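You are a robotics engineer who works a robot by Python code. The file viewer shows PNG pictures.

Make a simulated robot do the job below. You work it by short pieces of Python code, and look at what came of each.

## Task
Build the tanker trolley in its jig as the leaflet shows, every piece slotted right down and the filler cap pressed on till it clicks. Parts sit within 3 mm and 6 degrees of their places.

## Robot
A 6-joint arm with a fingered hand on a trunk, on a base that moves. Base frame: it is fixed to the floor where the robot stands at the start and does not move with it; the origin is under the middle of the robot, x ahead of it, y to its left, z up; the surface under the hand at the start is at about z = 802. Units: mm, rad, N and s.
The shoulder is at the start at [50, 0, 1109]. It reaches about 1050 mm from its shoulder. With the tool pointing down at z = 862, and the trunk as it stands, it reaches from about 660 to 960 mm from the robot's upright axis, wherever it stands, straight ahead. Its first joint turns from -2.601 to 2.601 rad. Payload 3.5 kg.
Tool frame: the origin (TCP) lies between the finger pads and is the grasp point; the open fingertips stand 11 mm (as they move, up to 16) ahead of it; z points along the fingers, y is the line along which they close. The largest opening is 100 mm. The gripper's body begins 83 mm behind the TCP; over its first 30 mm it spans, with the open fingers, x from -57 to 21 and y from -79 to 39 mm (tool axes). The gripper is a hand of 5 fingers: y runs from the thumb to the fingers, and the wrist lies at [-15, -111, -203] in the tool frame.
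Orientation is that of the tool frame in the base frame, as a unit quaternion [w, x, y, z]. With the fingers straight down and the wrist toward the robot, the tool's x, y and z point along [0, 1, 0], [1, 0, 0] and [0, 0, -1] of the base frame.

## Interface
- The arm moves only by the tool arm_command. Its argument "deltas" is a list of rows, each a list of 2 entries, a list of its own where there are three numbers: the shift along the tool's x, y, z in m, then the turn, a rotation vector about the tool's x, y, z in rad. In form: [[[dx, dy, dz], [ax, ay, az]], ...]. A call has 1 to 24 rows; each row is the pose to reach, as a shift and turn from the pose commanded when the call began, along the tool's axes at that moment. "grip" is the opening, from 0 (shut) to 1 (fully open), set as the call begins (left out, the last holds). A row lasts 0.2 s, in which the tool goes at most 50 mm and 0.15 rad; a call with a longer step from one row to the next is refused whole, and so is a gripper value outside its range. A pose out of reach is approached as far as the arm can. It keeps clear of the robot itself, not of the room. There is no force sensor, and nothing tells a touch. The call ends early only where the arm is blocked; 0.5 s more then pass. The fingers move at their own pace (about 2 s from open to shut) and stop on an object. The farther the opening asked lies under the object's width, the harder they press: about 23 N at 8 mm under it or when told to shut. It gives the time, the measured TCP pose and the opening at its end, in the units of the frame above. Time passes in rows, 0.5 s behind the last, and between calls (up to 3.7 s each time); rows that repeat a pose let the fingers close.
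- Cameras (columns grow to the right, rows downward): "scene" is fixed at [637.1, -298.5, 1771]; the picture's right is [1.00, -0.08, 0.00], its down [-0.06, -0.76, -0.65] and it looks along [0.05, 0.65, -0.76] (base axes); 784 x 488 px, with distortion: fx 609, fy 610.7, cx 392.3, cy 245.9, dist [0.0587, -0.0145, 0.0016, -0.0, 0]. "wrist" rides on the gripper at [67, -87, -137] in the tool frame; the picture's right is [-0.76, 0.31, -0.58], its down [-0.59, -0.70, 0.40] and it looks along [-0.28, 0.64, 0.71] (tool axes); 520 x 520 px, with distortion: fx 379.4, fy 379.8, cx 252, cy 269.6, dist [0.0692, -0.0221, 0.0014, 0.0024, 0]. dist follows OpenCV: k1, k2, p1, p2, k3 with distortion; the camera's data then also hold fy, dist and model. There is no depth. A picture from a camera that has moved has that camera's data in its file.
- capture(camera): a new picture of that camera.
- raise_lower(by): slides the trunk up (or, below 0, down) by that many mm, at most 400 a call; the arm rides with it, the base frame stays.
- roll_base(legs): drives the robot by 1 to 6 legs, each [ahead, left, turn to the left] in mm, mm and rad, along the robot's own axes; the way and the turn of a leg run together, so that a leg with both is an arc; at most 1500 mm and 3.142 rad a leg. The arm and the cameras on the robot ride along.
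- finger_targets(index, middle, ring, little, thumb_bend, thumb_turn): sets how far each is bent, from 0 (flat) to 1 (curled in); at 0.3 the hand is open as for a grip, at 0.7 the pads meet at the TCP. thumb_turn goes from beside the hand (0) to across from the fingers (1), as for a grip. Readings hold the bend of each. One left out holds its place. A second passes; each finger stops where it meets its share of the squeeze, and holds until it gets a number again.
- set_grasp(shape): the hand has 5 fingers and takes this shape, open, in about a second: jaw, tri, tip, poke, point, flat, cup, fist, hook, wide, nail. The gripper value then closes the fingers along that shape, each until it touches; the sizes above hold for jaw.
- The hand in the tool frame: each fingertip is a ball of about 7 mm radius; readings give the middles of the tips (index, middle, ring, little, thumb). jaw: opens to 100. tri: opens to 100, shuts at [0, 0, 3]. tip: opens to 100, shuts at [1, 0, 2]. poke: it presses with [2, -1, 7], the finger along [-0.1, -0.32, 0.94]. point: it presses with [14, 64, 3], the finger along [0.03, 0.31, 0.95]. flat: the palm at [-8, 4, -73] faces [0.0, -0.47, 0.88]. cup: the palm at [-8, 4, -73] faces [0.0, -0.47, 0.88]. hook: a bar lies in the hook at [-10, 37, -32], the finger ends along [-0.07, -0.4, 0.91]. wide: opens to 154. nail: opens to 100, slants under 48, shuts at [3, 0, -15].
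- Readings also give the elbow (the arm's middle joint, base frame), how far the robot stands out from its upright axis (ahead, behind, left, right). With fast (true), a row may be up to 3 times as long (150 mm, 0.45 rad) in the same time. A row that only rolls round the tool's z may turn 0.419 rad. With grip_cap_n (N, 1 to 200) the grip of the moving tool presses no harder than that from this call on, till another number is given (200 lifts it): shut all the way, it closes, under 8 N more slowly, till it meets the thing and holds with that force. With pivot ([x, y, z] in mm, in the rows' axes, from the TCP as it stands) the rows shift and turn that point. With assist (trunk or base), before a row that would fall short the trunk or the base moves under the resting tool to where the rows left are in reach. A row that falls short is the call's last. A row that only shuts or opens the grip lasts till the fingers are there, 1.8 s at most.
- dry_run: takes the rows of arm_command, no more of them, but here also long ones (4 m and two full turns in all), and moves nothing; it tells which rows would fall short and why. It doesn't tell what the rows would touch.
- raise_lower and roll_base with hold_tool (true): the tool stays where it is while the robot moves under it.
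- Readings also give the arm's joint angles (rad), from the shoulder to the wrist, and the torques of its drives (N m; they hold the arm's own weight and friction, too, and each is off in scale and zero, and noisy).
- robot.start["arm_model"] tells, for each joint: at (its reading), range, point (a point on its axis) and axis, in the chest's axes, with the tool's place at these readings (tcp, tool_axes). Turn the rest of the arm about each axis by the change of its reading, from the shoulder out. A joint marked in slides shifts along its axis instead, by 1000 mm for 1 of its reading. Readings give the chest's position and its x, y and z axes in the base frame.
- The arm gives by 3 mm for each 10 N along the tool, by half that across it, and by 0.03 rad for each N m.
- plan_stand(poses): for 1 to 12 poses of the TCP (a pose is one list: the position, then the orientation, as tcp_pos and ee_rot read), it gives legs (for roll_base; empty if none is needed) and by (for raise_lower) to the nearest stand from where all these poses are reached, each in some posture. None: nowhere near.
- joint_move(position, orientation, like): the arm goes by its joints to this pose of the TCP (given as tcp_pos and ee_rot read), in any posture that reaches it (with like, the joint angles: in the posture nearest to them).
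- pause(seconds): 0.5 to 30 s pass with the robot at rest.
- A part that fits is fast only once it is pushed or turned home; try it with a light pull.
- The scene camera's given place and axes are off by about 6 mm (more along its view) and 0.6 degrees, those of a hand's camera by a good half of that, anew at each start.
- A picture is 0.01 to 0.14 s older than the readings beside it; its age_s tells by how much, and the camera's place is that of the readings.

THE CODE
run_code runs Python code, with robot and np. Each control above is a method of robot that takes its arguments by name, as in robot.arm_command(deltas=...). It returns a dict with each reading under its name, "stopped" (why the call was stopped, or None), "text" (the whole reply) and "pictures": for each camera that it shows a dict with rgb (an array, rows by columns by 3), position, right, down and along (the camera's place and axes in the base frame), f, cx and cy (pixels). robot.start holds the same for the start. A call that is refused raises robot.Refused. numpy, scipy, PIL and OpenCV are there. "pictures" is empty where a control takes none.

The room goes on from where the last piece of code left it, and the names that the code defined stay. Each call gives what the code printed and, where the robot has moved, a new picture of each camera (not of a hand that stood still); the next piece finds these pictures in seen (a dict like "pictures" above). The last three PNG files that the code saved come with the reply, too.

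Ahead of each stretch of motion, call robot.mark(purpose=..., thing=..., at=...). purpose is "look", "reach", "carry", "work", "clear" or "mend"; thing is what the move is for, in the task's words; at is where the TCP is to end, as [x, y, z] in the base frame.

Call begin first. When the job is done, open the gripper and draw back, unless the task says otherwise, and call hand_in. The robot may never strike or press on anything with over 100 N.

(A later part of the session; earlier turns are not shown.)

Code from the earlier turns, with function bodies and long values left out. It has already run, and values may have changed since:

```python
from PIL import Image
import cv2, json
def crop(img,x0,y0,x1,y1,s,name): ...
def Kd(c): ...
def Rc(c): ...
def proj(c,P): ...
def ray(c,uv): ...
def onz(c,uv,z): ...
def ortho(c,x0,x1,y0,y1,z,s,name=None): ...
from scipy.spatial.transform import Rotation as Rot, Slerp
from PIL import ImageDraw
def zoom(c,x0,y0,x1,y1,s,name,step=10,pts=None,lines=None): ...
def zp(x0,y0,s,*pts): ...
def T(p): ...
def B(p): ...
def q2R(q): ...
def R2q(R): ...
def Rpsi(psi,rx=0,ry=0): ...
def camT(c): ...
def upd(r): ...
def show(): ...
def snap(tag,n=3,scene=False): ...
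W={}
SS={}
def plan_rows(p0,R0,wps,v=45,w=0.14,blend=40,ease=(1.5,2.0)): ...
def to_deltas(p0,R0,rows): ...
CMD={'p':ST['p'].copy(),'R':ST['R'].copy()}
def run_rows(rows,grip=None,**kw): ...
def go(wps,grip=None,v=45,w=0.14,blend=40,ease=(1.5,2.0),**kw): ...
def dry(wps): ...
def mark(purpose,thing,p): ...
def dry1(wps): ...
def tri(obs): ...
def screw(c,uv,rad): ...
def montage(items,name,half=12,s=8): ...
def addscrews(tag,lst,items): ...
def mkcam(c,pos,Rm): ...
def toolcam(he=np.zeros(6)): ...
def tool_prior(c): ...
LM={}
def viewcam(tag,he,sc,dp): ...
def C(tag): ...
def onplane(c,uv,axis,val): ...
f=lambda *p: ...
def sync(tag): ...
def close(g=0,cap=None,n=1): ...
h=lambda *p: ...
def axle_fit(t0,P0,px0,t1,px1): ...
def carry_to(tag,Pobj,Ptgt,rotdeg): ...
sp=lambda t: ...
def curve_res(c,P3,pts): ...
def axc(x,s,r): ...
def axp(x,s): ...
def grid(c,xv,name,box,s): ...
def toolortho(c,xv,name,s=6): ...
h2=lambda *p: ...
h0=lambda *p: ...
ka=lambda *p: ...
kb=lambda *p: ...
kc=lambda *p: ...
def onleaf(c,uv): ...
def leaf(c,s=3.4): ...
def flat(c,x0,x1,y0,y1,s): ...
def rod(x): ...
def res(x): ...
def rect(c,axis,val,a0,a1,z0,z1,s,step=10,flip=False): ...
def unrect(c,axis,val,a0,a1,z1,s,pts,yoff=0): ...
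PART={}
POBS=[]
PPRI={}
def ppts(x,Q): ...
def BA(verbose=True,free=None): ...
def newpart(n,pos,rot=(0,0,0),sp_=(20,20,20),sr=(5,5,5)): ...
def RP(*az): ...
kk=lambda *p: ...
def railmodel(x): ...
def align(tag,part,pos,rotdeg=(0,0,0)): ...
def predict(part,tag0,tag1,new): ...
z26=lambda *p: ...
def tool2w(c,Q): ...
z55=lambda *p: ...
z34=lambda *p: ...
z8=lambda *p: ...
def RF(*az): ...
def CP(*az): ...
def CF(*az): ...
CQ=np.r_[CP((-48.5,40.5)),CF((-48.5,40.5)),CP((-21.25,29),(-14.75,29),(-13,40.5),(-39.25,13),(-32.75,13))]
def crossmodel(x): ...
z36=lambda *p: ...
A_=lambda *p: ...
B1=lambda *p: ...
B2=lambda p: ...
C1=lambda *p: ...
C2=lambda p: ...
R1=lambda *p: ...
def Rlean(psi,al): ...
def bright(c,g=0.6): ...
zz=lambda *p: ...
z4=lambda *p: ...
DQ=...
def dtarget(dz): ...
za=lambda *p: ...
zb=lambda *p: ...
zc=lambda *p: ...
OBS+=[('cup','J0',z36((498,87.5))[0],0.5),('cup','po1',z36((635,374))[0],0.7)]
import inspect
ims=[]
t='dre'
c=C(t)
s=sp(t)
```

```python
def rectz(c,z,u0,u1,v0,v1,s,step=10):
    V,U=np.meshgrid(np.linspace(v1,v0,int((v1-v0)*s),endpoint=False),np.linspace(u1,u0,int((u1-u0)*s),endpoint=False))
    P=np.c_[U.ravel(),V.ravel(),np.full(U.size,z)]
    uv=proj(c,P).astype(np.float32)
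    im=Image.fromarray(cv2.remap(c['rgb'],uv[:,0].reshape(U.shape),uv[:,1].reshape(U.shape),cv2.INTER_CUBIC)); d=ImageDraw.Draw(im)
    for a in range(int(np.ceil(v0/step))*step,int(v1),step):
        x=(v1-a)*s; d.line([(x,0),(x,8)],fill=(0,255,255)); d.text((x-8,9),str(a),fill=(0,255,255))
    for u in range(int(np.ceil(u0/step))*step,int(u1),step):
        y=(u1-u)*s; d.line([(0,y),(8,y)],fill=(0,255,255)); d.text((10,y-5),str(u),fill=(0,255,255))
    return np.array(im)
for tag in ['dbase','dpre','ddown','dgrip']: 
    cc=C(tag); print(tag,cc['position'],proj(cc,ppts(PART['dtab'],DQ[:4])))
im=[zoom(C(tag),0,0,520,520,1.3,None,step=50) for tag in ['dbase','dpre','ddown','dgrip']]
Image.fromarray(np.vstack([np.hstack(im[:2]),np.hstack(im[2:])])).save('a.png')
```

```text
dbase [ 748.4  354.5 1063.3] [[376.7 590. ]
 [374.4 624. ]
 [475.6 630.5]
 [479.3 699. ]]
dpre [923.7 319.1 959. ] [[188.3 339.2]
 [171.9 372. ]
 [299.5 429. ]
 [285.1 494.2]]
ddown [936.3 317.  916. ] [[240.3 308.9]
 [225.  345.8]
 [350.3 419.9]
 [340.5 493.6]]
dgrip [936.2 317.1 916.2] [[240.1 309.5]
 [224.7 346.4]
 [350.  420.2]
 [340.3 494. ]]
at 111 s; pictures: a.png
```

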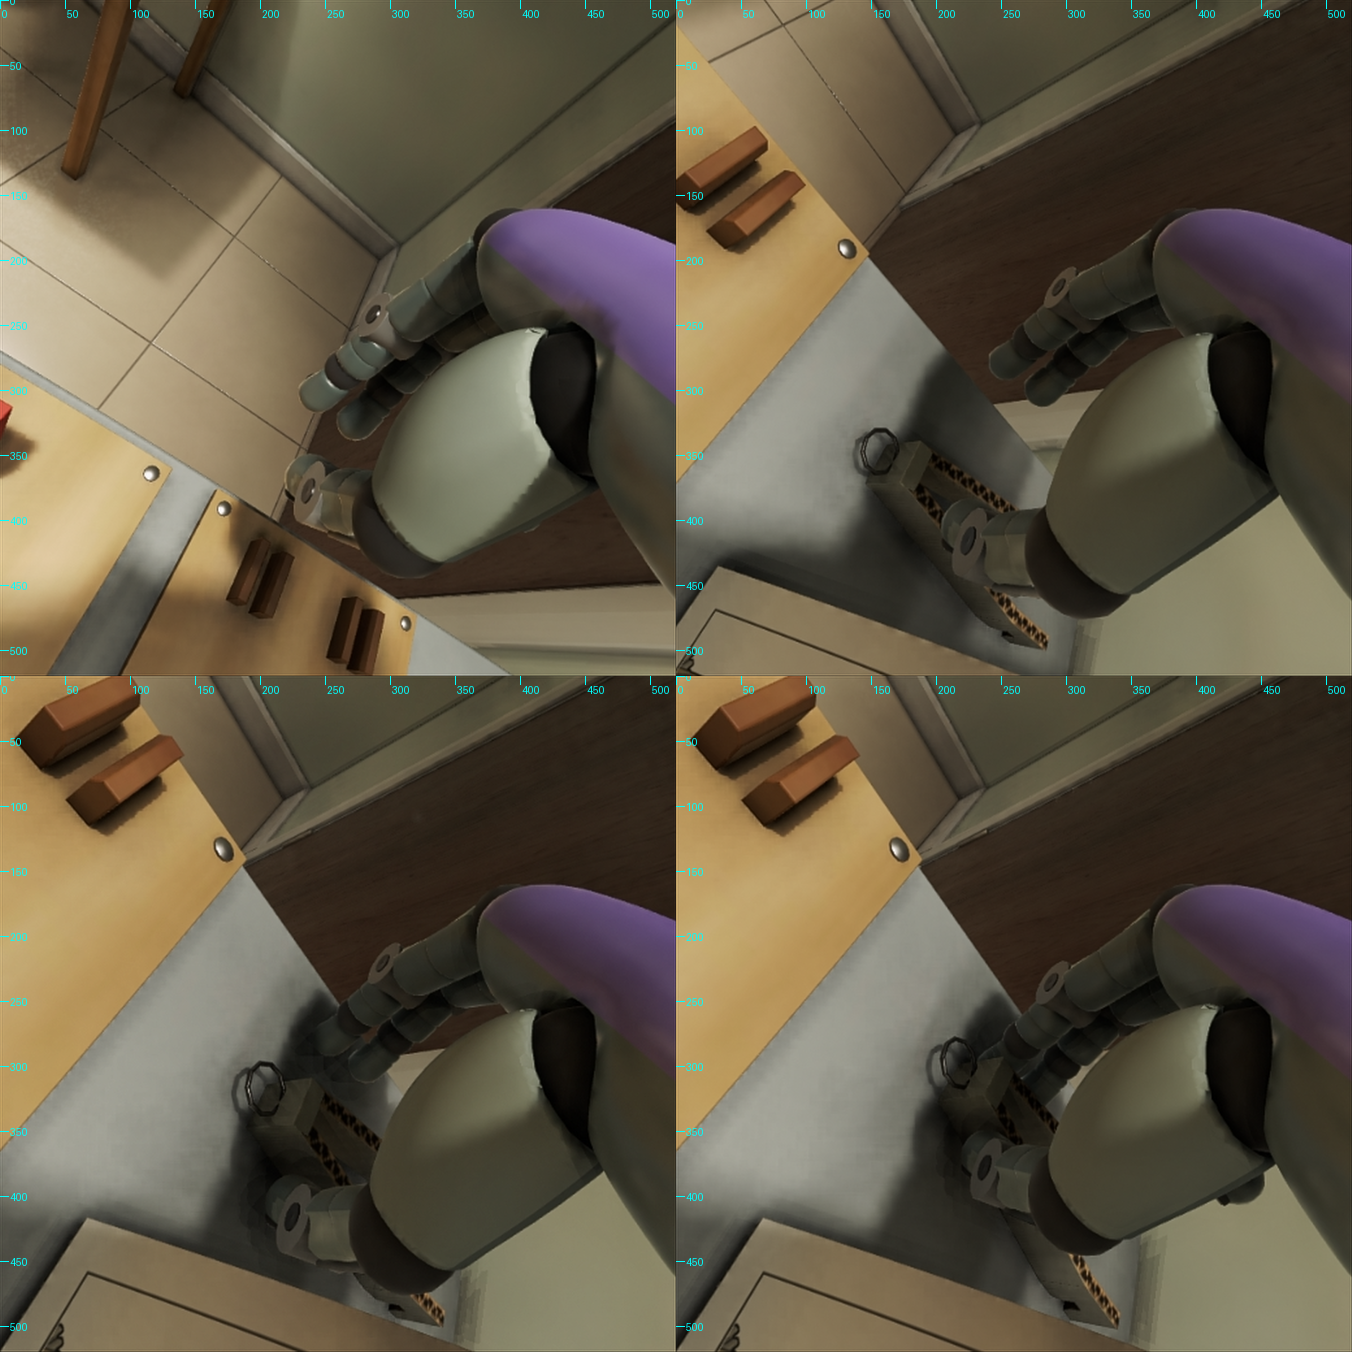

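```python
def ov(c,z,lines,u0=670,u1=740,v0=295,v1=440,s=7):
    im=Image.fromarray(rectz(bright(c,0.8),z,u0,u1,v0,v1,s)); d=ImageDraw.Draw(im)
    for L in lines: d.line([((v1-p[1])*s,(u1-p[0])*s) for p in L],fill=(255,0,255))
    return np.array(im)
a=ov(sp('dlow'),919.1,[]); b=ov(sp('dover'),931,[]); 
Image.fromarray(np.vstack([a,b])).save('a.png')
a=ov(sp('dover'),895.5,[],u0=650,u1=760,v0=290,v1=350,s=8); b=ov(sp('dbase'),895.5,[],u0=650,u1=760,v0=290,v1=350,s=8); 
Image.fromarray(np.hstack([a,b])).save('b.png')
```

```text
at 111 s; pictures: a.png, b.png
```

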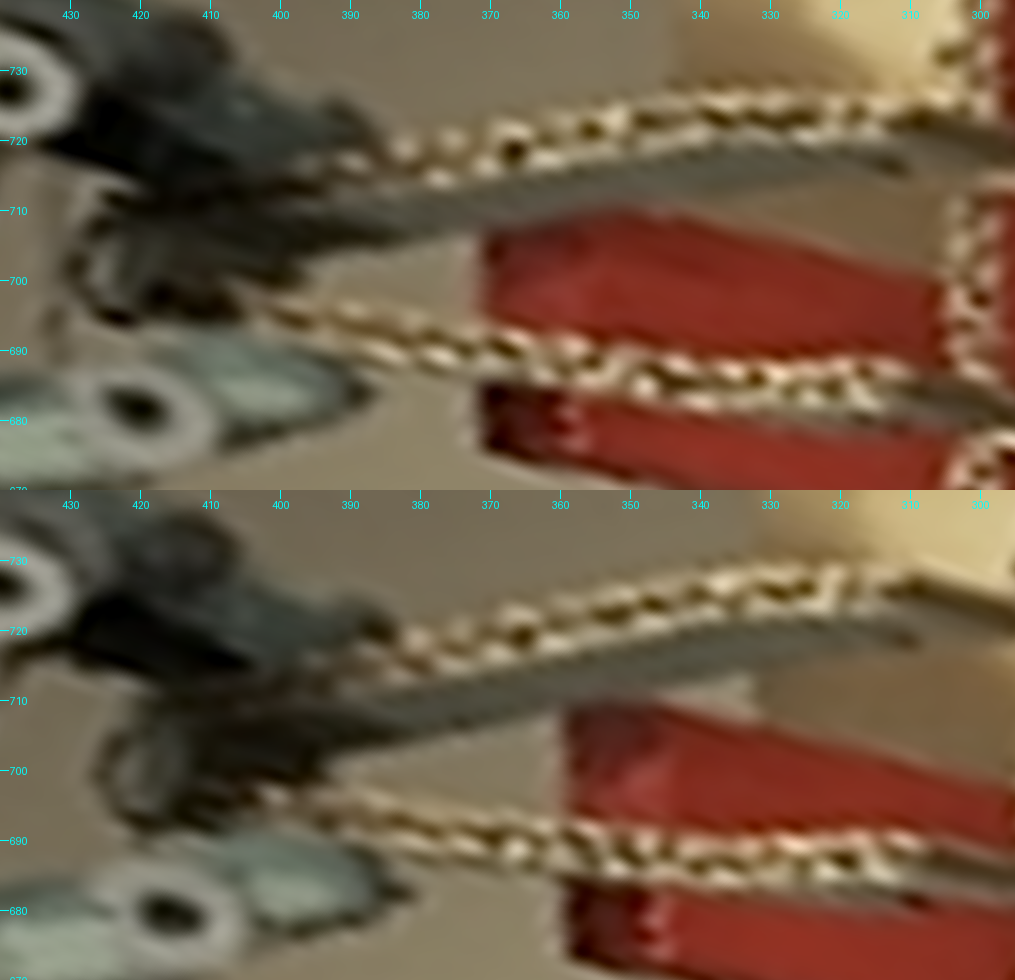

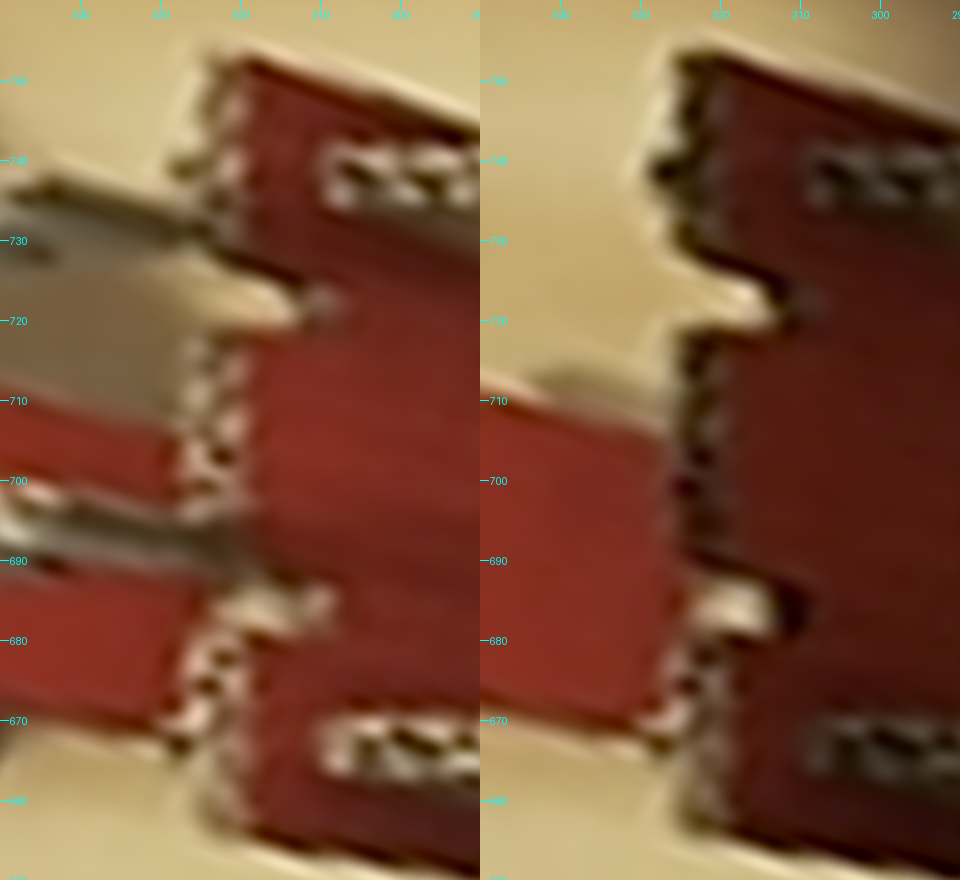

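```python
t='dre'
newpart('dr2',PART['dr'][:3]+[-1,0,0],np.degrees(PART['dr'][3:]),sp_=(2,1.5,1),sr=(2,2,2))
POBS.append((t,'dr2',np.array([[0.0, 9.0, 15.8], [0.0, -9.0, 15.8], [0.0, -9.0, -3.3], [-8.1, 0.0, 6.4], [0.0, 9.0, -3.3]]),np.array([[244.3, 298.0], [228.8, 329.7], [198.3, 337.5], [210.0, 306.9], [215.5, 308.3]]),0.7))
POBS.append((t,'dr2',np.array([[112.6, -21.7, 15.8], [112.6, -16.5, 15.8],[103.4,-21.7,5.3]]),np.array([[371.4,508.3],[373.5,495.3],[339.9,494.9]]),0.6))
POBS.append(('S:'+t,'dr2',np.array([[112.6, -19.1, 15.8], [112.6, 19.1, 15.8]]),np.array([[311.5,213.4],[330.3,208.1]]),0.8))
BA(free=[t,'dr2'])
print(Rot.from_rotvec(PART['dr2'][3:]).as_euler('xyz',degrees=True),ppts(PART['dr2'],[[100.2,-19.1,5.3],[100.2,19.1,5.3]]))
sync(t)
def dpose(uc,vc,zn,yaw=-90.1,pitch=0):
    "origin pose with the notch top's middle at (uc,vc,zn)"
    R=Rot.from_euler('xyz',[0,pitch,yaw],degrees=True); return np.array([uc,vc,zn])-R.apply([100.2,0,5.3]),np.degrees(R.as_rotvec())
n0=ppts(PART['dr2'],[100.2,0,5.3])[0]
w1=align(t,'dr2',*dpose(n0[0]+0.2,n0[1],n0[2]+0.5,pitch=-4))
w2=align(t,'dr2',*dpose(n0[0]+1.0,323.2,n0[2]+1.5,pitch=-1))
w3=align(t,'dr2',*dpose(705.0,323.1,n0[2]+1.5,pitch=0))
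print(w3[0],dry1([w3]))
mark('mend','drawbar',w3[0])
r=go([(*w1,4),(*w2,4),(*w3,2)],blend=1)
show()
t='dlev'; snap(t,4,True); W[t]['sig']=(1.2,0.002)
predict('dr2','dre',t,'dv')
c=C(t); s=sp(t)
for n in ['J1','P0','P1']:
    uv=screw(c,proj(c,[LM[n]])[0],4); OBS.append((t,n,uv,0.5)); print(n,uv)
zoom(bright(c),280,440,380,520,10,'a.png',step=10)
zoom(bright(c,0.5),180,270,280,390,8,'b.png',step=10)
zoom(s,290,175,350,240,15,'c.png',step=10)
```

```text
S:dre dr2 [0.2, 0.5, -0.1, -0.1]
dre dr2 [0.3, -0.0, -0.4, 0.1, 0.3, 1.0, -0.5, -1.4, 0.3, -0.1]
dre dr2 [-0.1, -0.7, -0.9, 0.4, 1.3, 0.3]
cost 9.9
views {'dre': [0.2, -0.6, -0.7]}
dr2 [702.9 421.5 877.4] [-6.18, -6.33, -90.09] sd [0.7 0.6 0.7] [0.56, 0.72, 0.3]
[  0.1  -8.  -90.3] [[683.4 323.1 896.5]
 [721.6 322.9 896.5]]
[706.8 407.2 904.1] every row is in reach
err p [ 0.2  0.2 -0.1] rot(deg, table axes) [0.19, 0.09, -0.09]
tcp [707.  407.4 904. ] psi 4.32 zaxis [0.0322, -0.1807, -0.983] grip 15.6 tri stopped None t 113.0
  q [-0.778, 1.449, 0.0, 0.023, -0.614, -1.084, 0.836] tq [1.27, 9.13, 1.07, -2.85, -0.74, 0.4, -0.16] base [150.3, 131.1, 0.346] chest [150.9, 128.3, 1165.0]
  tips [[8.5, 13.0, 3.8], [-8.4, 15.4, 4.0], [-22.4, -20.0, -55.6], [-32.4, -16.8, -62.2], [0.6, -17.9, 3.1]] bend [0.64, 0.63, 1.0, 1.0, 0.62, 1.0]
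J1 [163.8 241.2]
P0 [185.8 204.2]
P1 [246.7 132.7]
at 113 s; pictures: scene, wrist, a.png, b.png, c.png
```

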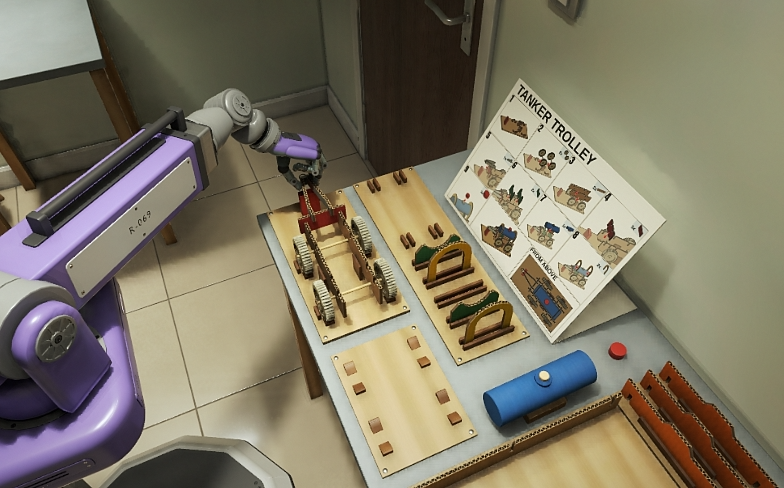

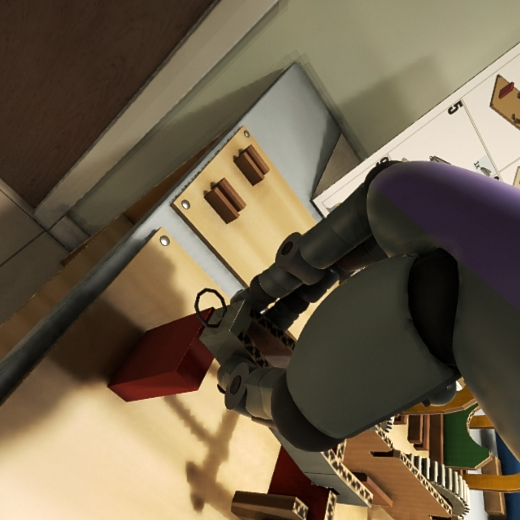

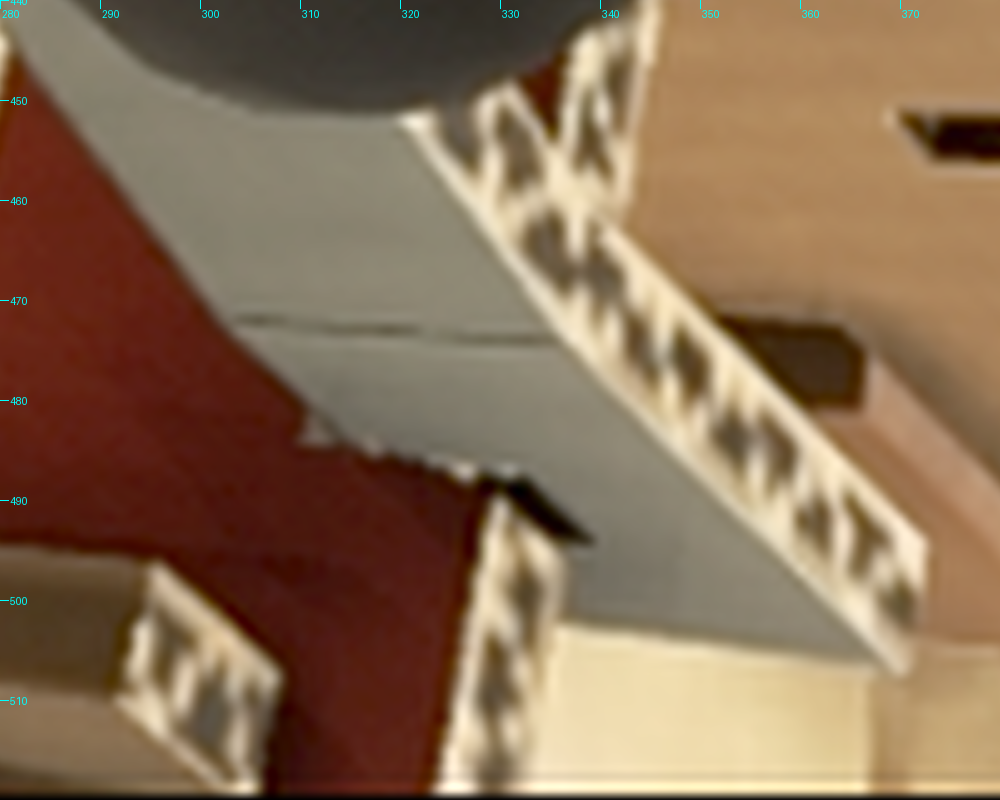

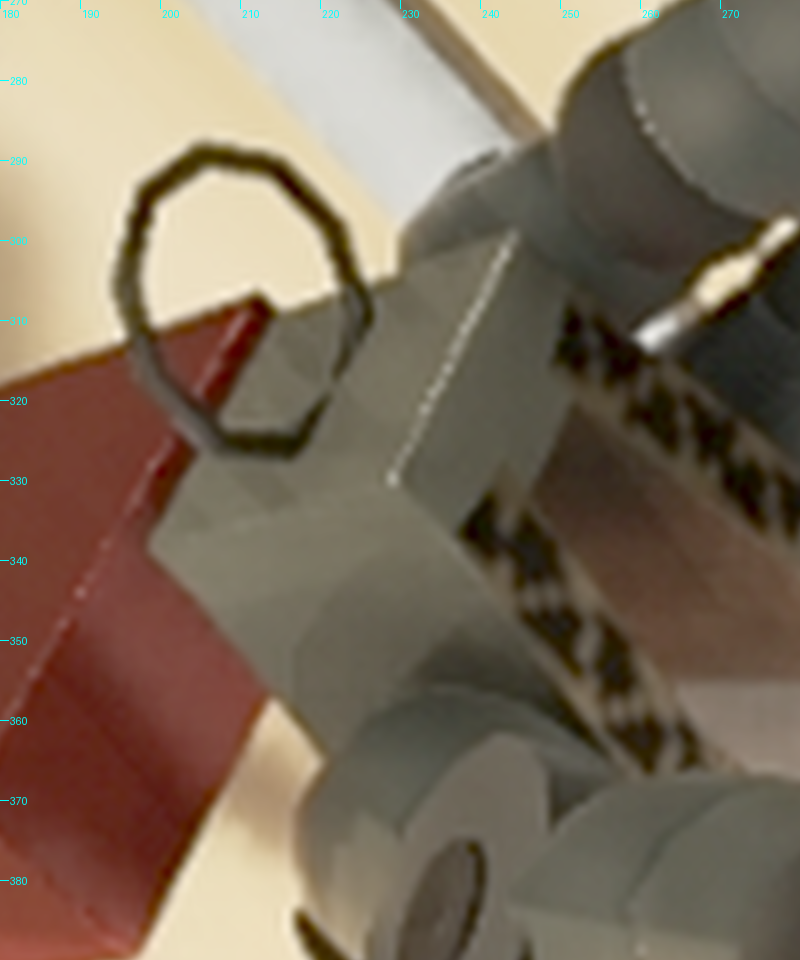

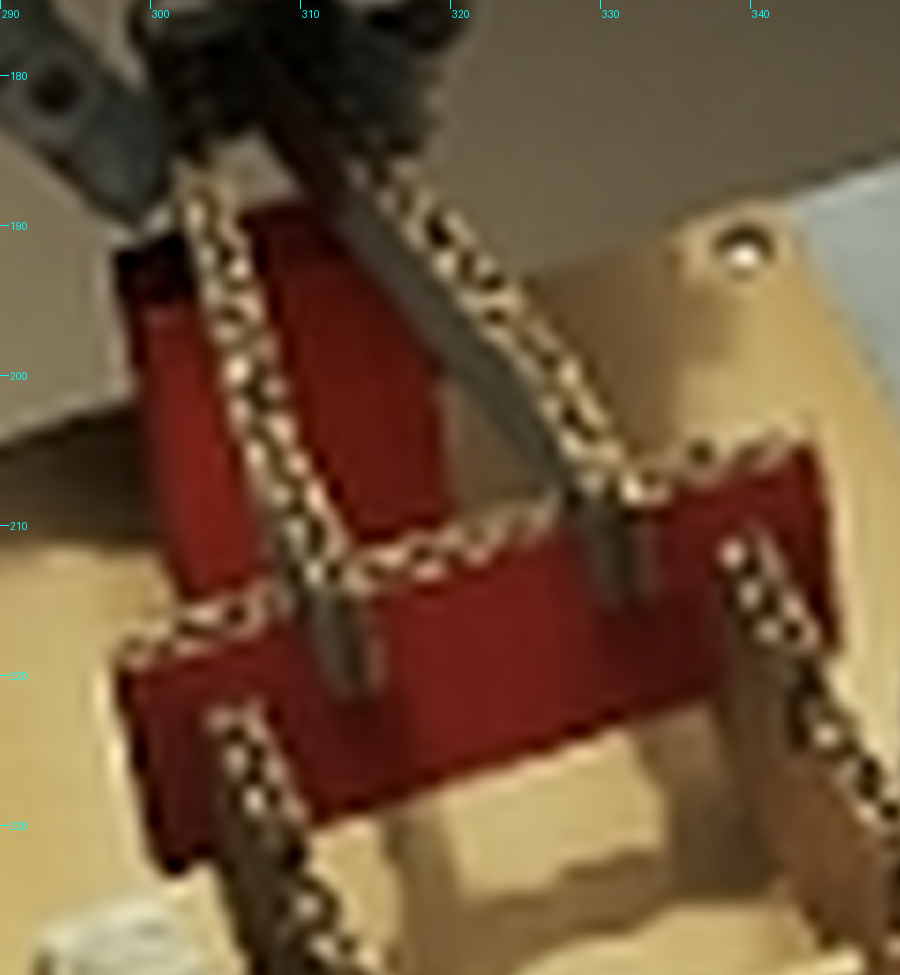

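```python
PPRI['dv']=(PART['dv'].copy(),np.r_[1.5,1.5,1.5,np.radians([1.5,1.5,1.5])])
POBS[:]=[o for o in POBS if o[0] not in (t,'S:'+t)]
POBS.append((t,'dv',np.array([[0.0, 9.0, 15.8], [0.0, -9.0, 15.8], [0.0, -9.0, -3.3], [-8.1, 0.0, 6.4], [0.0, 9.0, -3.3]]),np.array([[244.5, 298.5], [228.8, 330.0], [198.3, 338.2], [210.0, 307.3], [215.3, 309.0]]),0.7))
POBS.append((t,'dv',np.array([[112.6, -21.7, 15.8], [112.6, -16.5, 15.8],[103.2,-21.7,5.3],[96.7,-21.7,5.3]]),np.array([[370.6,507.3],[372.9,494.4],[339.7,494.3],[332.4,487.4]]),0.6))
POBS.append(('S:'+t,'dv',np.array([[112.6, -19.1, 15.8], [112.6, 19.1, 15.8]]),np.array([[312.5,214.0],[331.2,208.5]]),0.8))
newpart('ck4',[704.2,323.1,855.0],(0,-0.5,0.2),sp_=(1.5,1.5,0.5),sr=(2,0.5,1))
POBS.append((t,'ck4',np.array([[-24.0,2.6,40.5],[-24,-2.6,40.5],[-22.25,2.6,29]]),np.array([[329.7,489.6],[336.5,496.0],[309.7,484.3]]),0.6))
BA(free=[t,'dv','ck4'])
c=C(t)
print(Rot.from_rotvec(PART['dv'][3:]).as_euler('xyz',degrees=True),ppts(PART['dv'],[[99.95,-19.1,5.3],[99.95,19.1,5.3]]))
print(ppts(PART['ck4'],[[-19,0,40.5],[19,0,40.5],[-19,0,29]]))
a=ov(s,913.8,[[(686,340),(686,300)],[(724,340),(724,300)]],u0=650,u1=760,v0=290,v1=350,s=8); b=ov(s,895.5,[[(656,330),(656,316)],[(753,330),(753,316)]],u0=650,u1=760,v0=290,v1=350,s=8); 
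Image.fromarray(np.hstack([a,b])).save('b.png')
P0=ppts(PART['ck4'],[-24,2.6,40.5])[0]; print([ (proj(c,[P0+d])-proj(c,[P0]))[0].round(2).tolist() for d in np.eye(3)])
```

```text
S:dlev dv [0.7, 0.5, 0.5, 0.1]
dlev dv [0.0, -0.1, -0.3, 0.3, 0.3, 0.7, -0.5, -1.3, 0.3, -0.4]
dlev dv [-0.0, -0.4, -1.1, 0.6, 0.6, 0.2, 0.5, -0.0]
dlev ck4 [-0.1, 0.5, -0.9, -0.3, 1.2, -0.0]
cost 12.3
views {'dlev': [-0.8, -0.4, -0.2]}
dv [704.8 423.3 892.3] [0.09, 0.48, -90.03] sd [0.7 0.5 0.8] [0.54, 0.66, 0.3]
ck4 [705.9 323.9 855.1] [-0.12, -0.25, 0.01] sd [0.7 1.1 0.5] [1.43, 0.49, 0.96]
[ -0.3   0.4 -90. ] [[685.7 323.3 897. ]
 [723.9 323.3 896.8]]
[[686.8 324.  895.5]
 [724.8 324.  895.7]
 [686.8 324.  884. ]]
[[0.41, -2.25], [-1.18, -1.1], [1.78, 0.18]]
at 113 s; pictures: b.png
```

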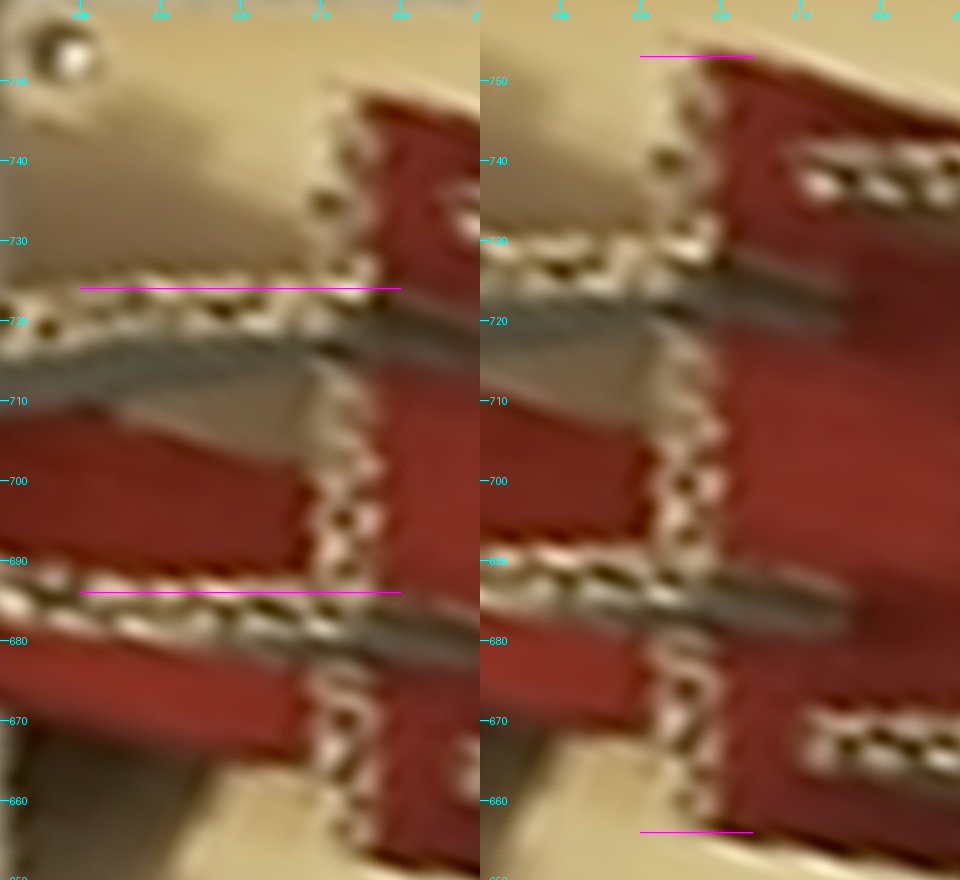

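```python
p0=CMD['p'].copy(); R=CMD['R'].copy()
mark('carry','drawbar',p0+[1.1,0.4,-13.5])
r=run_rows([(p0+[1.1,0.4,0],R),(p0+[1.1,0.4,-2],R),(p0+[1.1,0.4,-4.5],R),(p0+[1.1,0.4,-7],R)])
show()
t='dmid'; snap(t,4,True); W[t]['sig']=(1.2,0.002)
c=C(t); s=sp(t)
zoom(bright(c),280,440,380,520,10,'a.png',step=10)
a=zoom(sp('dlev'),280,170,420,340,5,None,step=10); b=zoom(s,280,170,420,340,5,None,step=10)
im=Image.new('RGB',(a.width*2,a.height)); im.paste(a,(0,0)); im.paste(b,(a.width,0)); im.save('b.png')
```

```text
err p [-0.4 -1.  -0.1] rot(deg, table axes) [0.03, 0.11, -0.09]
tcp [707.5 406.6 897. ] psi 4.32 zaxis [0.0318, -0.1834, -0.9825] grip 15.6 tri stopped None t 114.1
  q [-0.778, 1.436, 0.0, 0.024, -0.62, -1.073, 0.845] tq [1.23, 9.13, 1.25, -3.04, -0.72, 0.35, -0.23] base [150.3, 131.1, 0.346] chest [150.9, 128.3, 1165.0]
  tips [[8.5, 13.0, 3.8], [-8.4, 15.4, 4.0], [-22.4, -20.0, -55.6], [-32.4, -16.8, -62.2], [0.6, -17.9, 3.1]] bend [0.64, 0.63, 1.0, 1.0, 0.62, 1.0]
at 114 s; pictures: scene, wrist, a.png, b.png
```

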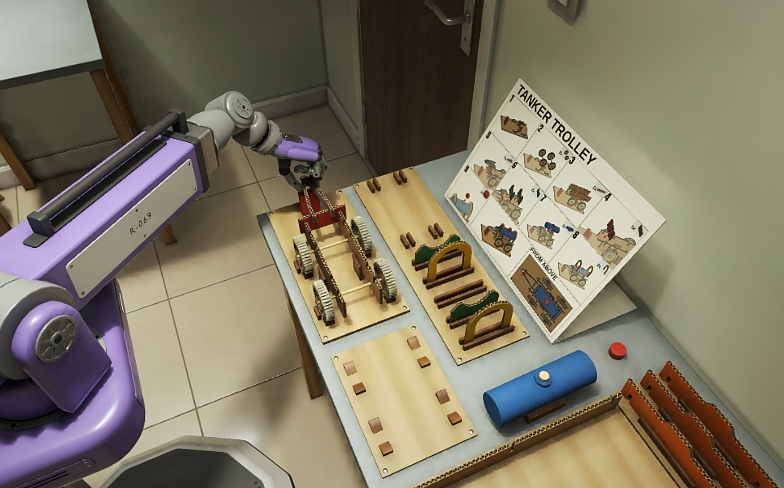

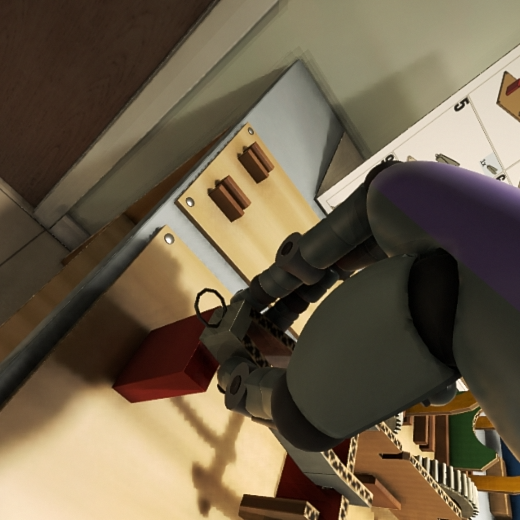

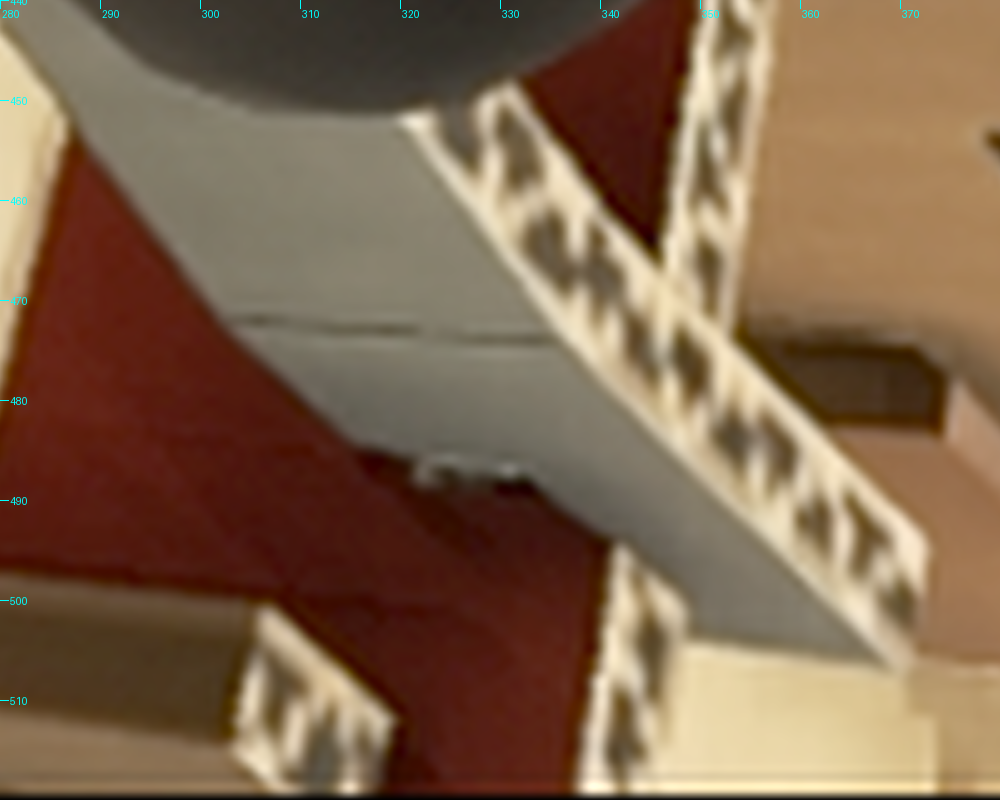

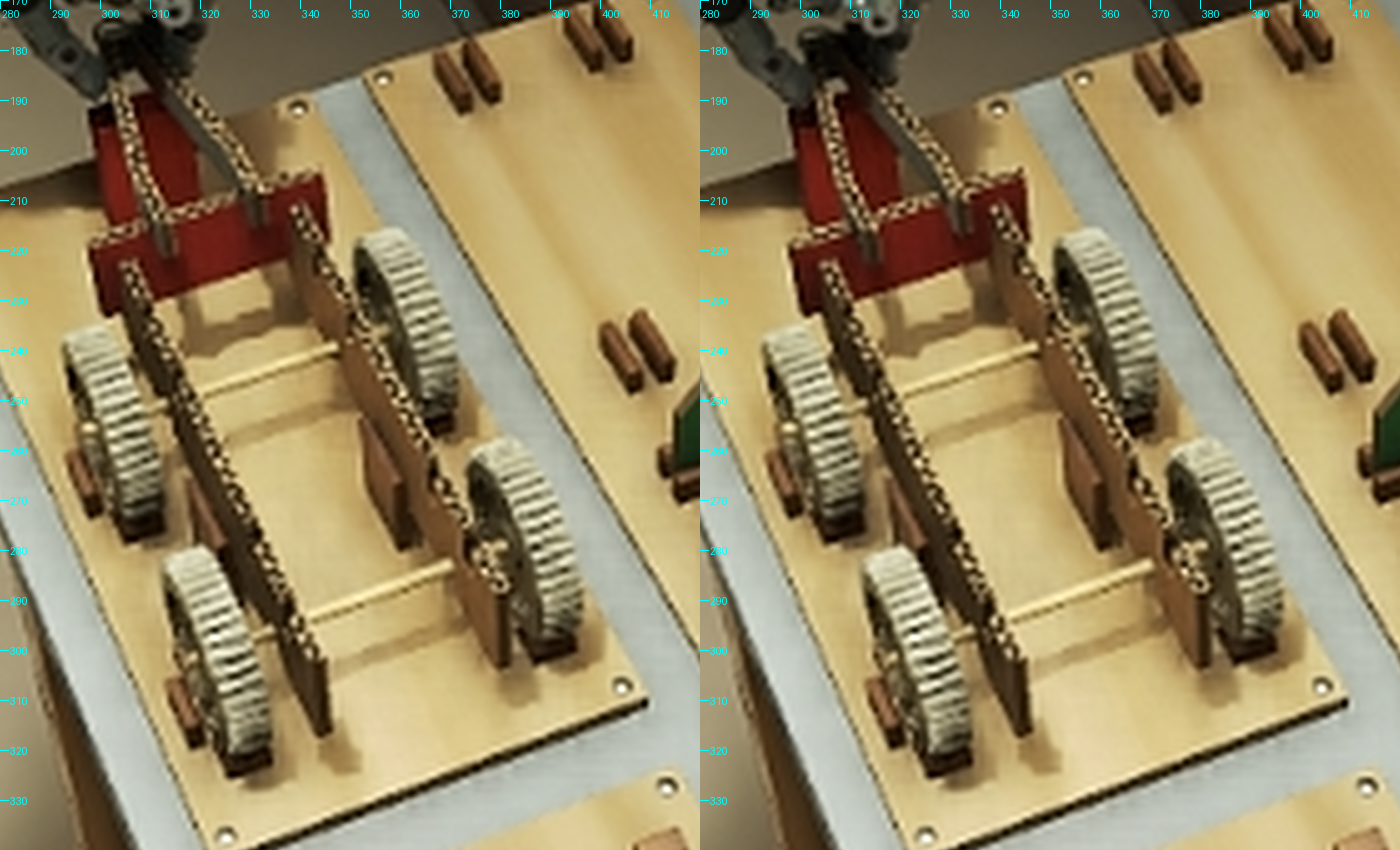

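```python
p1=CMD['p'].copy()
r=run_rows([(p1+[0,0,-2.5],R),(p1+[0,0,-5],R),(p1+[0,0,-6.5],R)])
mark('clear','drawbar',CMD['p'])
r=close(0.30,n=3)
show()
t='dfin'; snap(t,4,True); W[t]['sig']=(1.2,0.002)
c=C(t); s=sp(t)
zoom(bright(c),280,440,400,520,8,'a.png',step=10)
a=zoom(sp('dlev'),280,170,420,340,5,None,step=10); b=zoom(s,280,170,420,340,5,None,step=10)
im=Image.new('RGB',(a.width*2,a.height)); im.paste(a,(0,0)); im.paste(b,(a.width,0)); im.save('b.png')
zoom(s,290,175,350,240,15,'c.png',step=10)
```

```text
err p [-0.1  0.5  1. ] rot(deg, table axes) [0.19, 0.09, -0.09]
err p [-0.1  0.4  1. ] rot(deg, table axes) [0.19, 0.09, -0.09]
tcp [707.8 407.9 891.6] psi 4.32 zaxis [0.0322, -0.1807, -0.983] grip 30.3 tri stopped None t 116.9
  q [-0.778, 1.424, 0.0, 0.026, -0.623, -1.063, 0.853] tq [1.12, 9.46, 1.06, -3.25, -0.72, 0.26, -0.26] base [150.3, 131.1, 0.346] chest [150.9, 128.3, 1165.0]
  tips [[9.1, 21.7, 4.4], [-7.7, 21.8, 4.9], [-22.8, -16.2, -40.5], [-32.5, -15.6, -48.7], [0.3, -24.1, 2.7]] bend [0.58, 0.58, 0.94, 0.96, 0.58, 1.0]
at 117 s; pictures: scene, wrist, a.png, b.png, c.png
```

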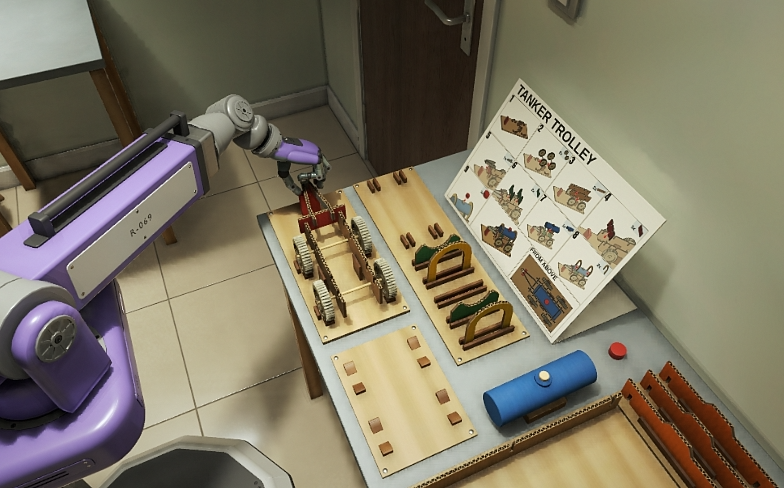

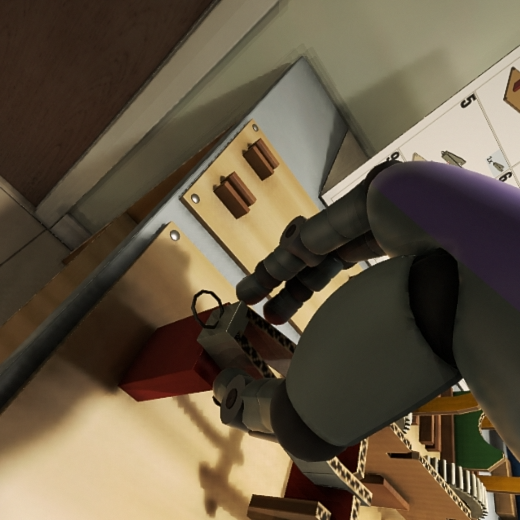

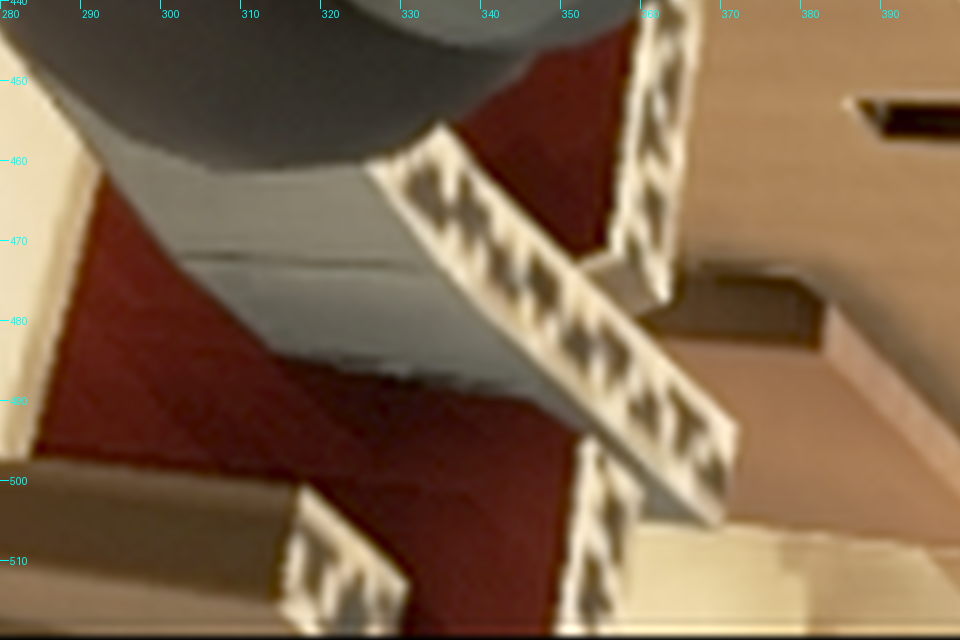

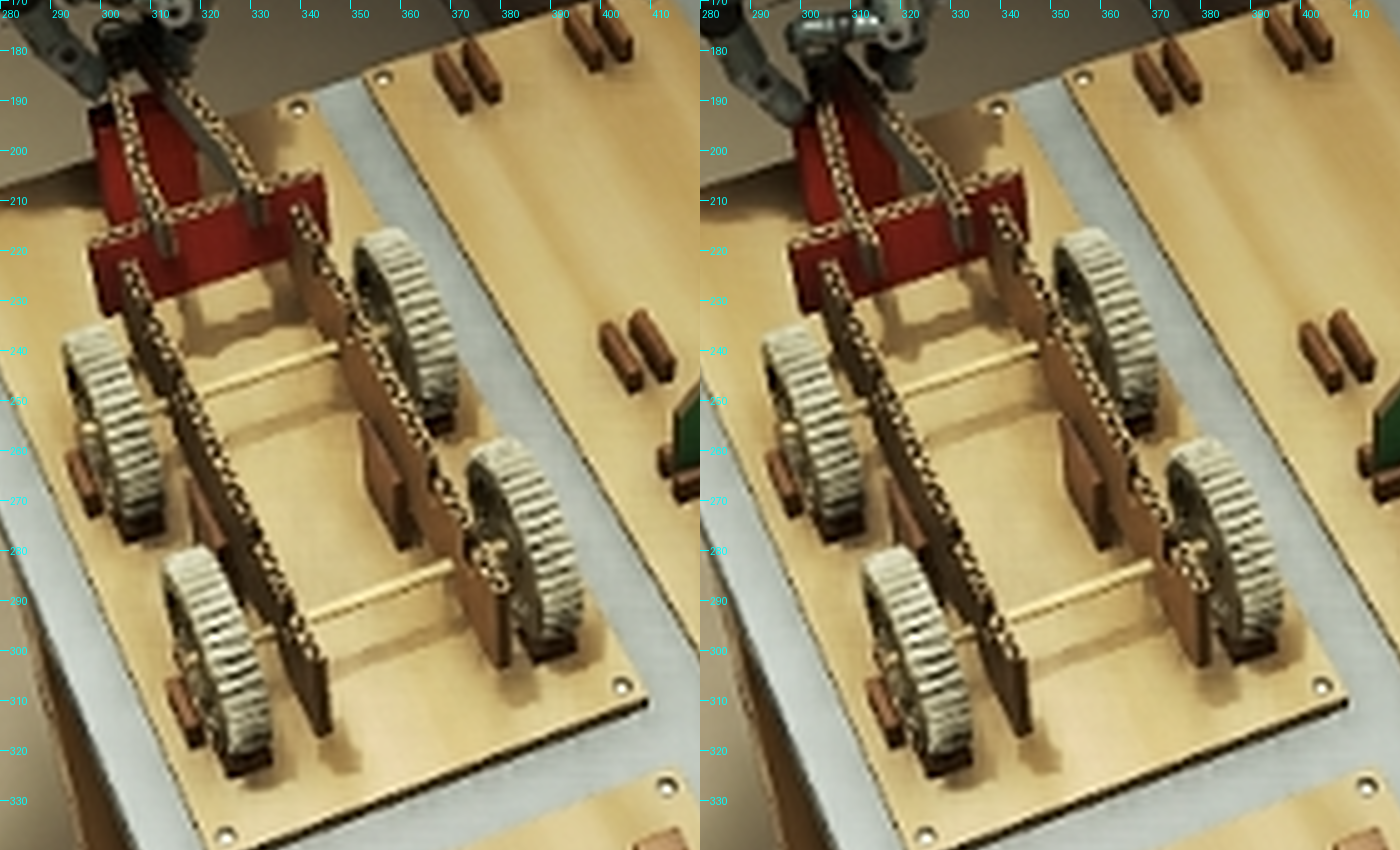

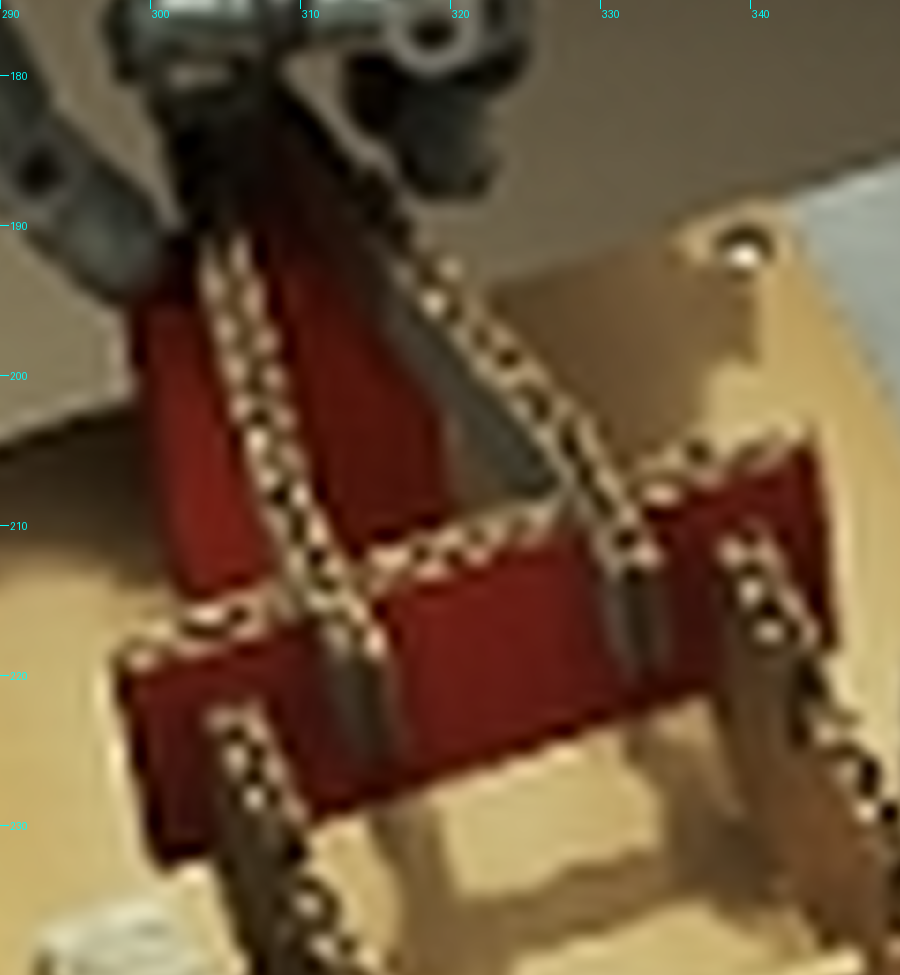

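```python
for n in ['J1','P0','P1']:
    uv=screw(c,proj(c,[LM[n]])[0],4); OBS.append((t,n,uv,0.5))
newpart('df',[705.9,423.3,878.5],(0,0,-90),sp_=(2,2,2),sr=(2,2,2))
POBS.append((t,'df',np.array([[112.6, -21.7, 15.8], [112.6, -16.5, 15.8]]),np.array([[369.8,506.0],[372.3,493.3]]),0.6))
POBS.append(('S:'+t,'df',np.array([[112.6, -19.1, 15.8], [112.6, 19.1, 15.8]]),np.array([[313.9,218.5],[332.2,212.8]]),0.8))
zoom(bright(c,0.5),180,270,280,390,8,'b.png',step=10)
print(robot.start['arm_model'])
sync(t)
for name,p in [('pick1',[893.3,182,837]),('place255',[704.6,255,886]),('pick2',[893.3,31.7,837]),('place171',[704.6,171,886])]:
    for psi in (-90,90):
        p=np.array(p,float)
        print(name,psi,dry1([(CMD['p']+[0,0,50],CMD['R']),((CMD['p']+p)/2*[1,1,0]+[0,0,950],Rpsi(psi/2)),(p*[1,1,0]+[0,0,935],Rpsi(psi)),(p,Rpsi(psi))]))
```

```text
{'at': [0.33196, 1.93854, 0.0, 0.18466, 0.20368, -1.3247, -0.31905], 'range': [[-2.56563, 2.56563], [0.66323, 2.40855], [0.0, 0.0], [0.0, 0.33161], [-2.86234, 2.86234], [-2.00713, 2.00713], [-3.00197, 3.00197]], 'point': [[49.2, -0.2, -129.6], [49.1, -0.2, 0.4], [366.5, -109.7, 130.1], [547.0, -172.0, 203.8], [547.0, -172.0, 203.8], [635.2, -202.4, 239.8], [674.4, -202.4, 187.9]], 'axis': [[0.0009, 0.0002, -1.0], [-0.3259, -0.9454, -0.0005], [0.0, 0.0, 0.0], [0.8819, -0.3042, 0.3603], [0.8819, -0.3042, 0.3603], [-0.2502, -0.9495, -0.1892], [0.6024, 0.0002, -0.7982]], 'slides': [False, False, False, True, False, False, False], 'tcp': [746.6, -187.4, 37.0], 'tool_axes': [[-0.0001, 1.0, 0.0002], [1.0, 0.0001, 0.0008], [0.0008, 0.0002, -1.0]]}
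pick1 -90 every row is in reach
pick1 90 every row is in reach
place255 -90 every row is in reach
place255 90 would fall short: row 2, 3, 4 (row 2: joint 3 at its end (1 is at the shoulder); short by 66.0 mm and 0.628 rad; another posture of the arm reaches the last pose; with assist the robot looks for a place from which the rows are in reach)
pick2 -90 every row is in reach
pick2 90 would fall short: row 2, 3 (row 2: joint 3 at its end (1 is at the shoulder); short by 176.0 mm and 0.628 rad; another posture of the arm reaches the last pose; with assist the robot looks for a place from which the rows are in reach)
place171 -90 would fall short: row 2 (row 2: joint 3 at its end (1 is at the shoulder); short by 21.0 mm and 0.14 rad; another posture of the arm reaches the last pose; with assist the robot looks for a place from which the rows are in reach)
place171 90 would fall short: row 2, 3, 4 (row 2: joint 3 at its end (1 is at the shoulder); short by 104.0 mm and 0.646 rad; another posture of the arm reaches the last pose; with assist the robot looks for a place from which the rows are in reach)
at 117 s; pictures: scene, wrist, b.png
```

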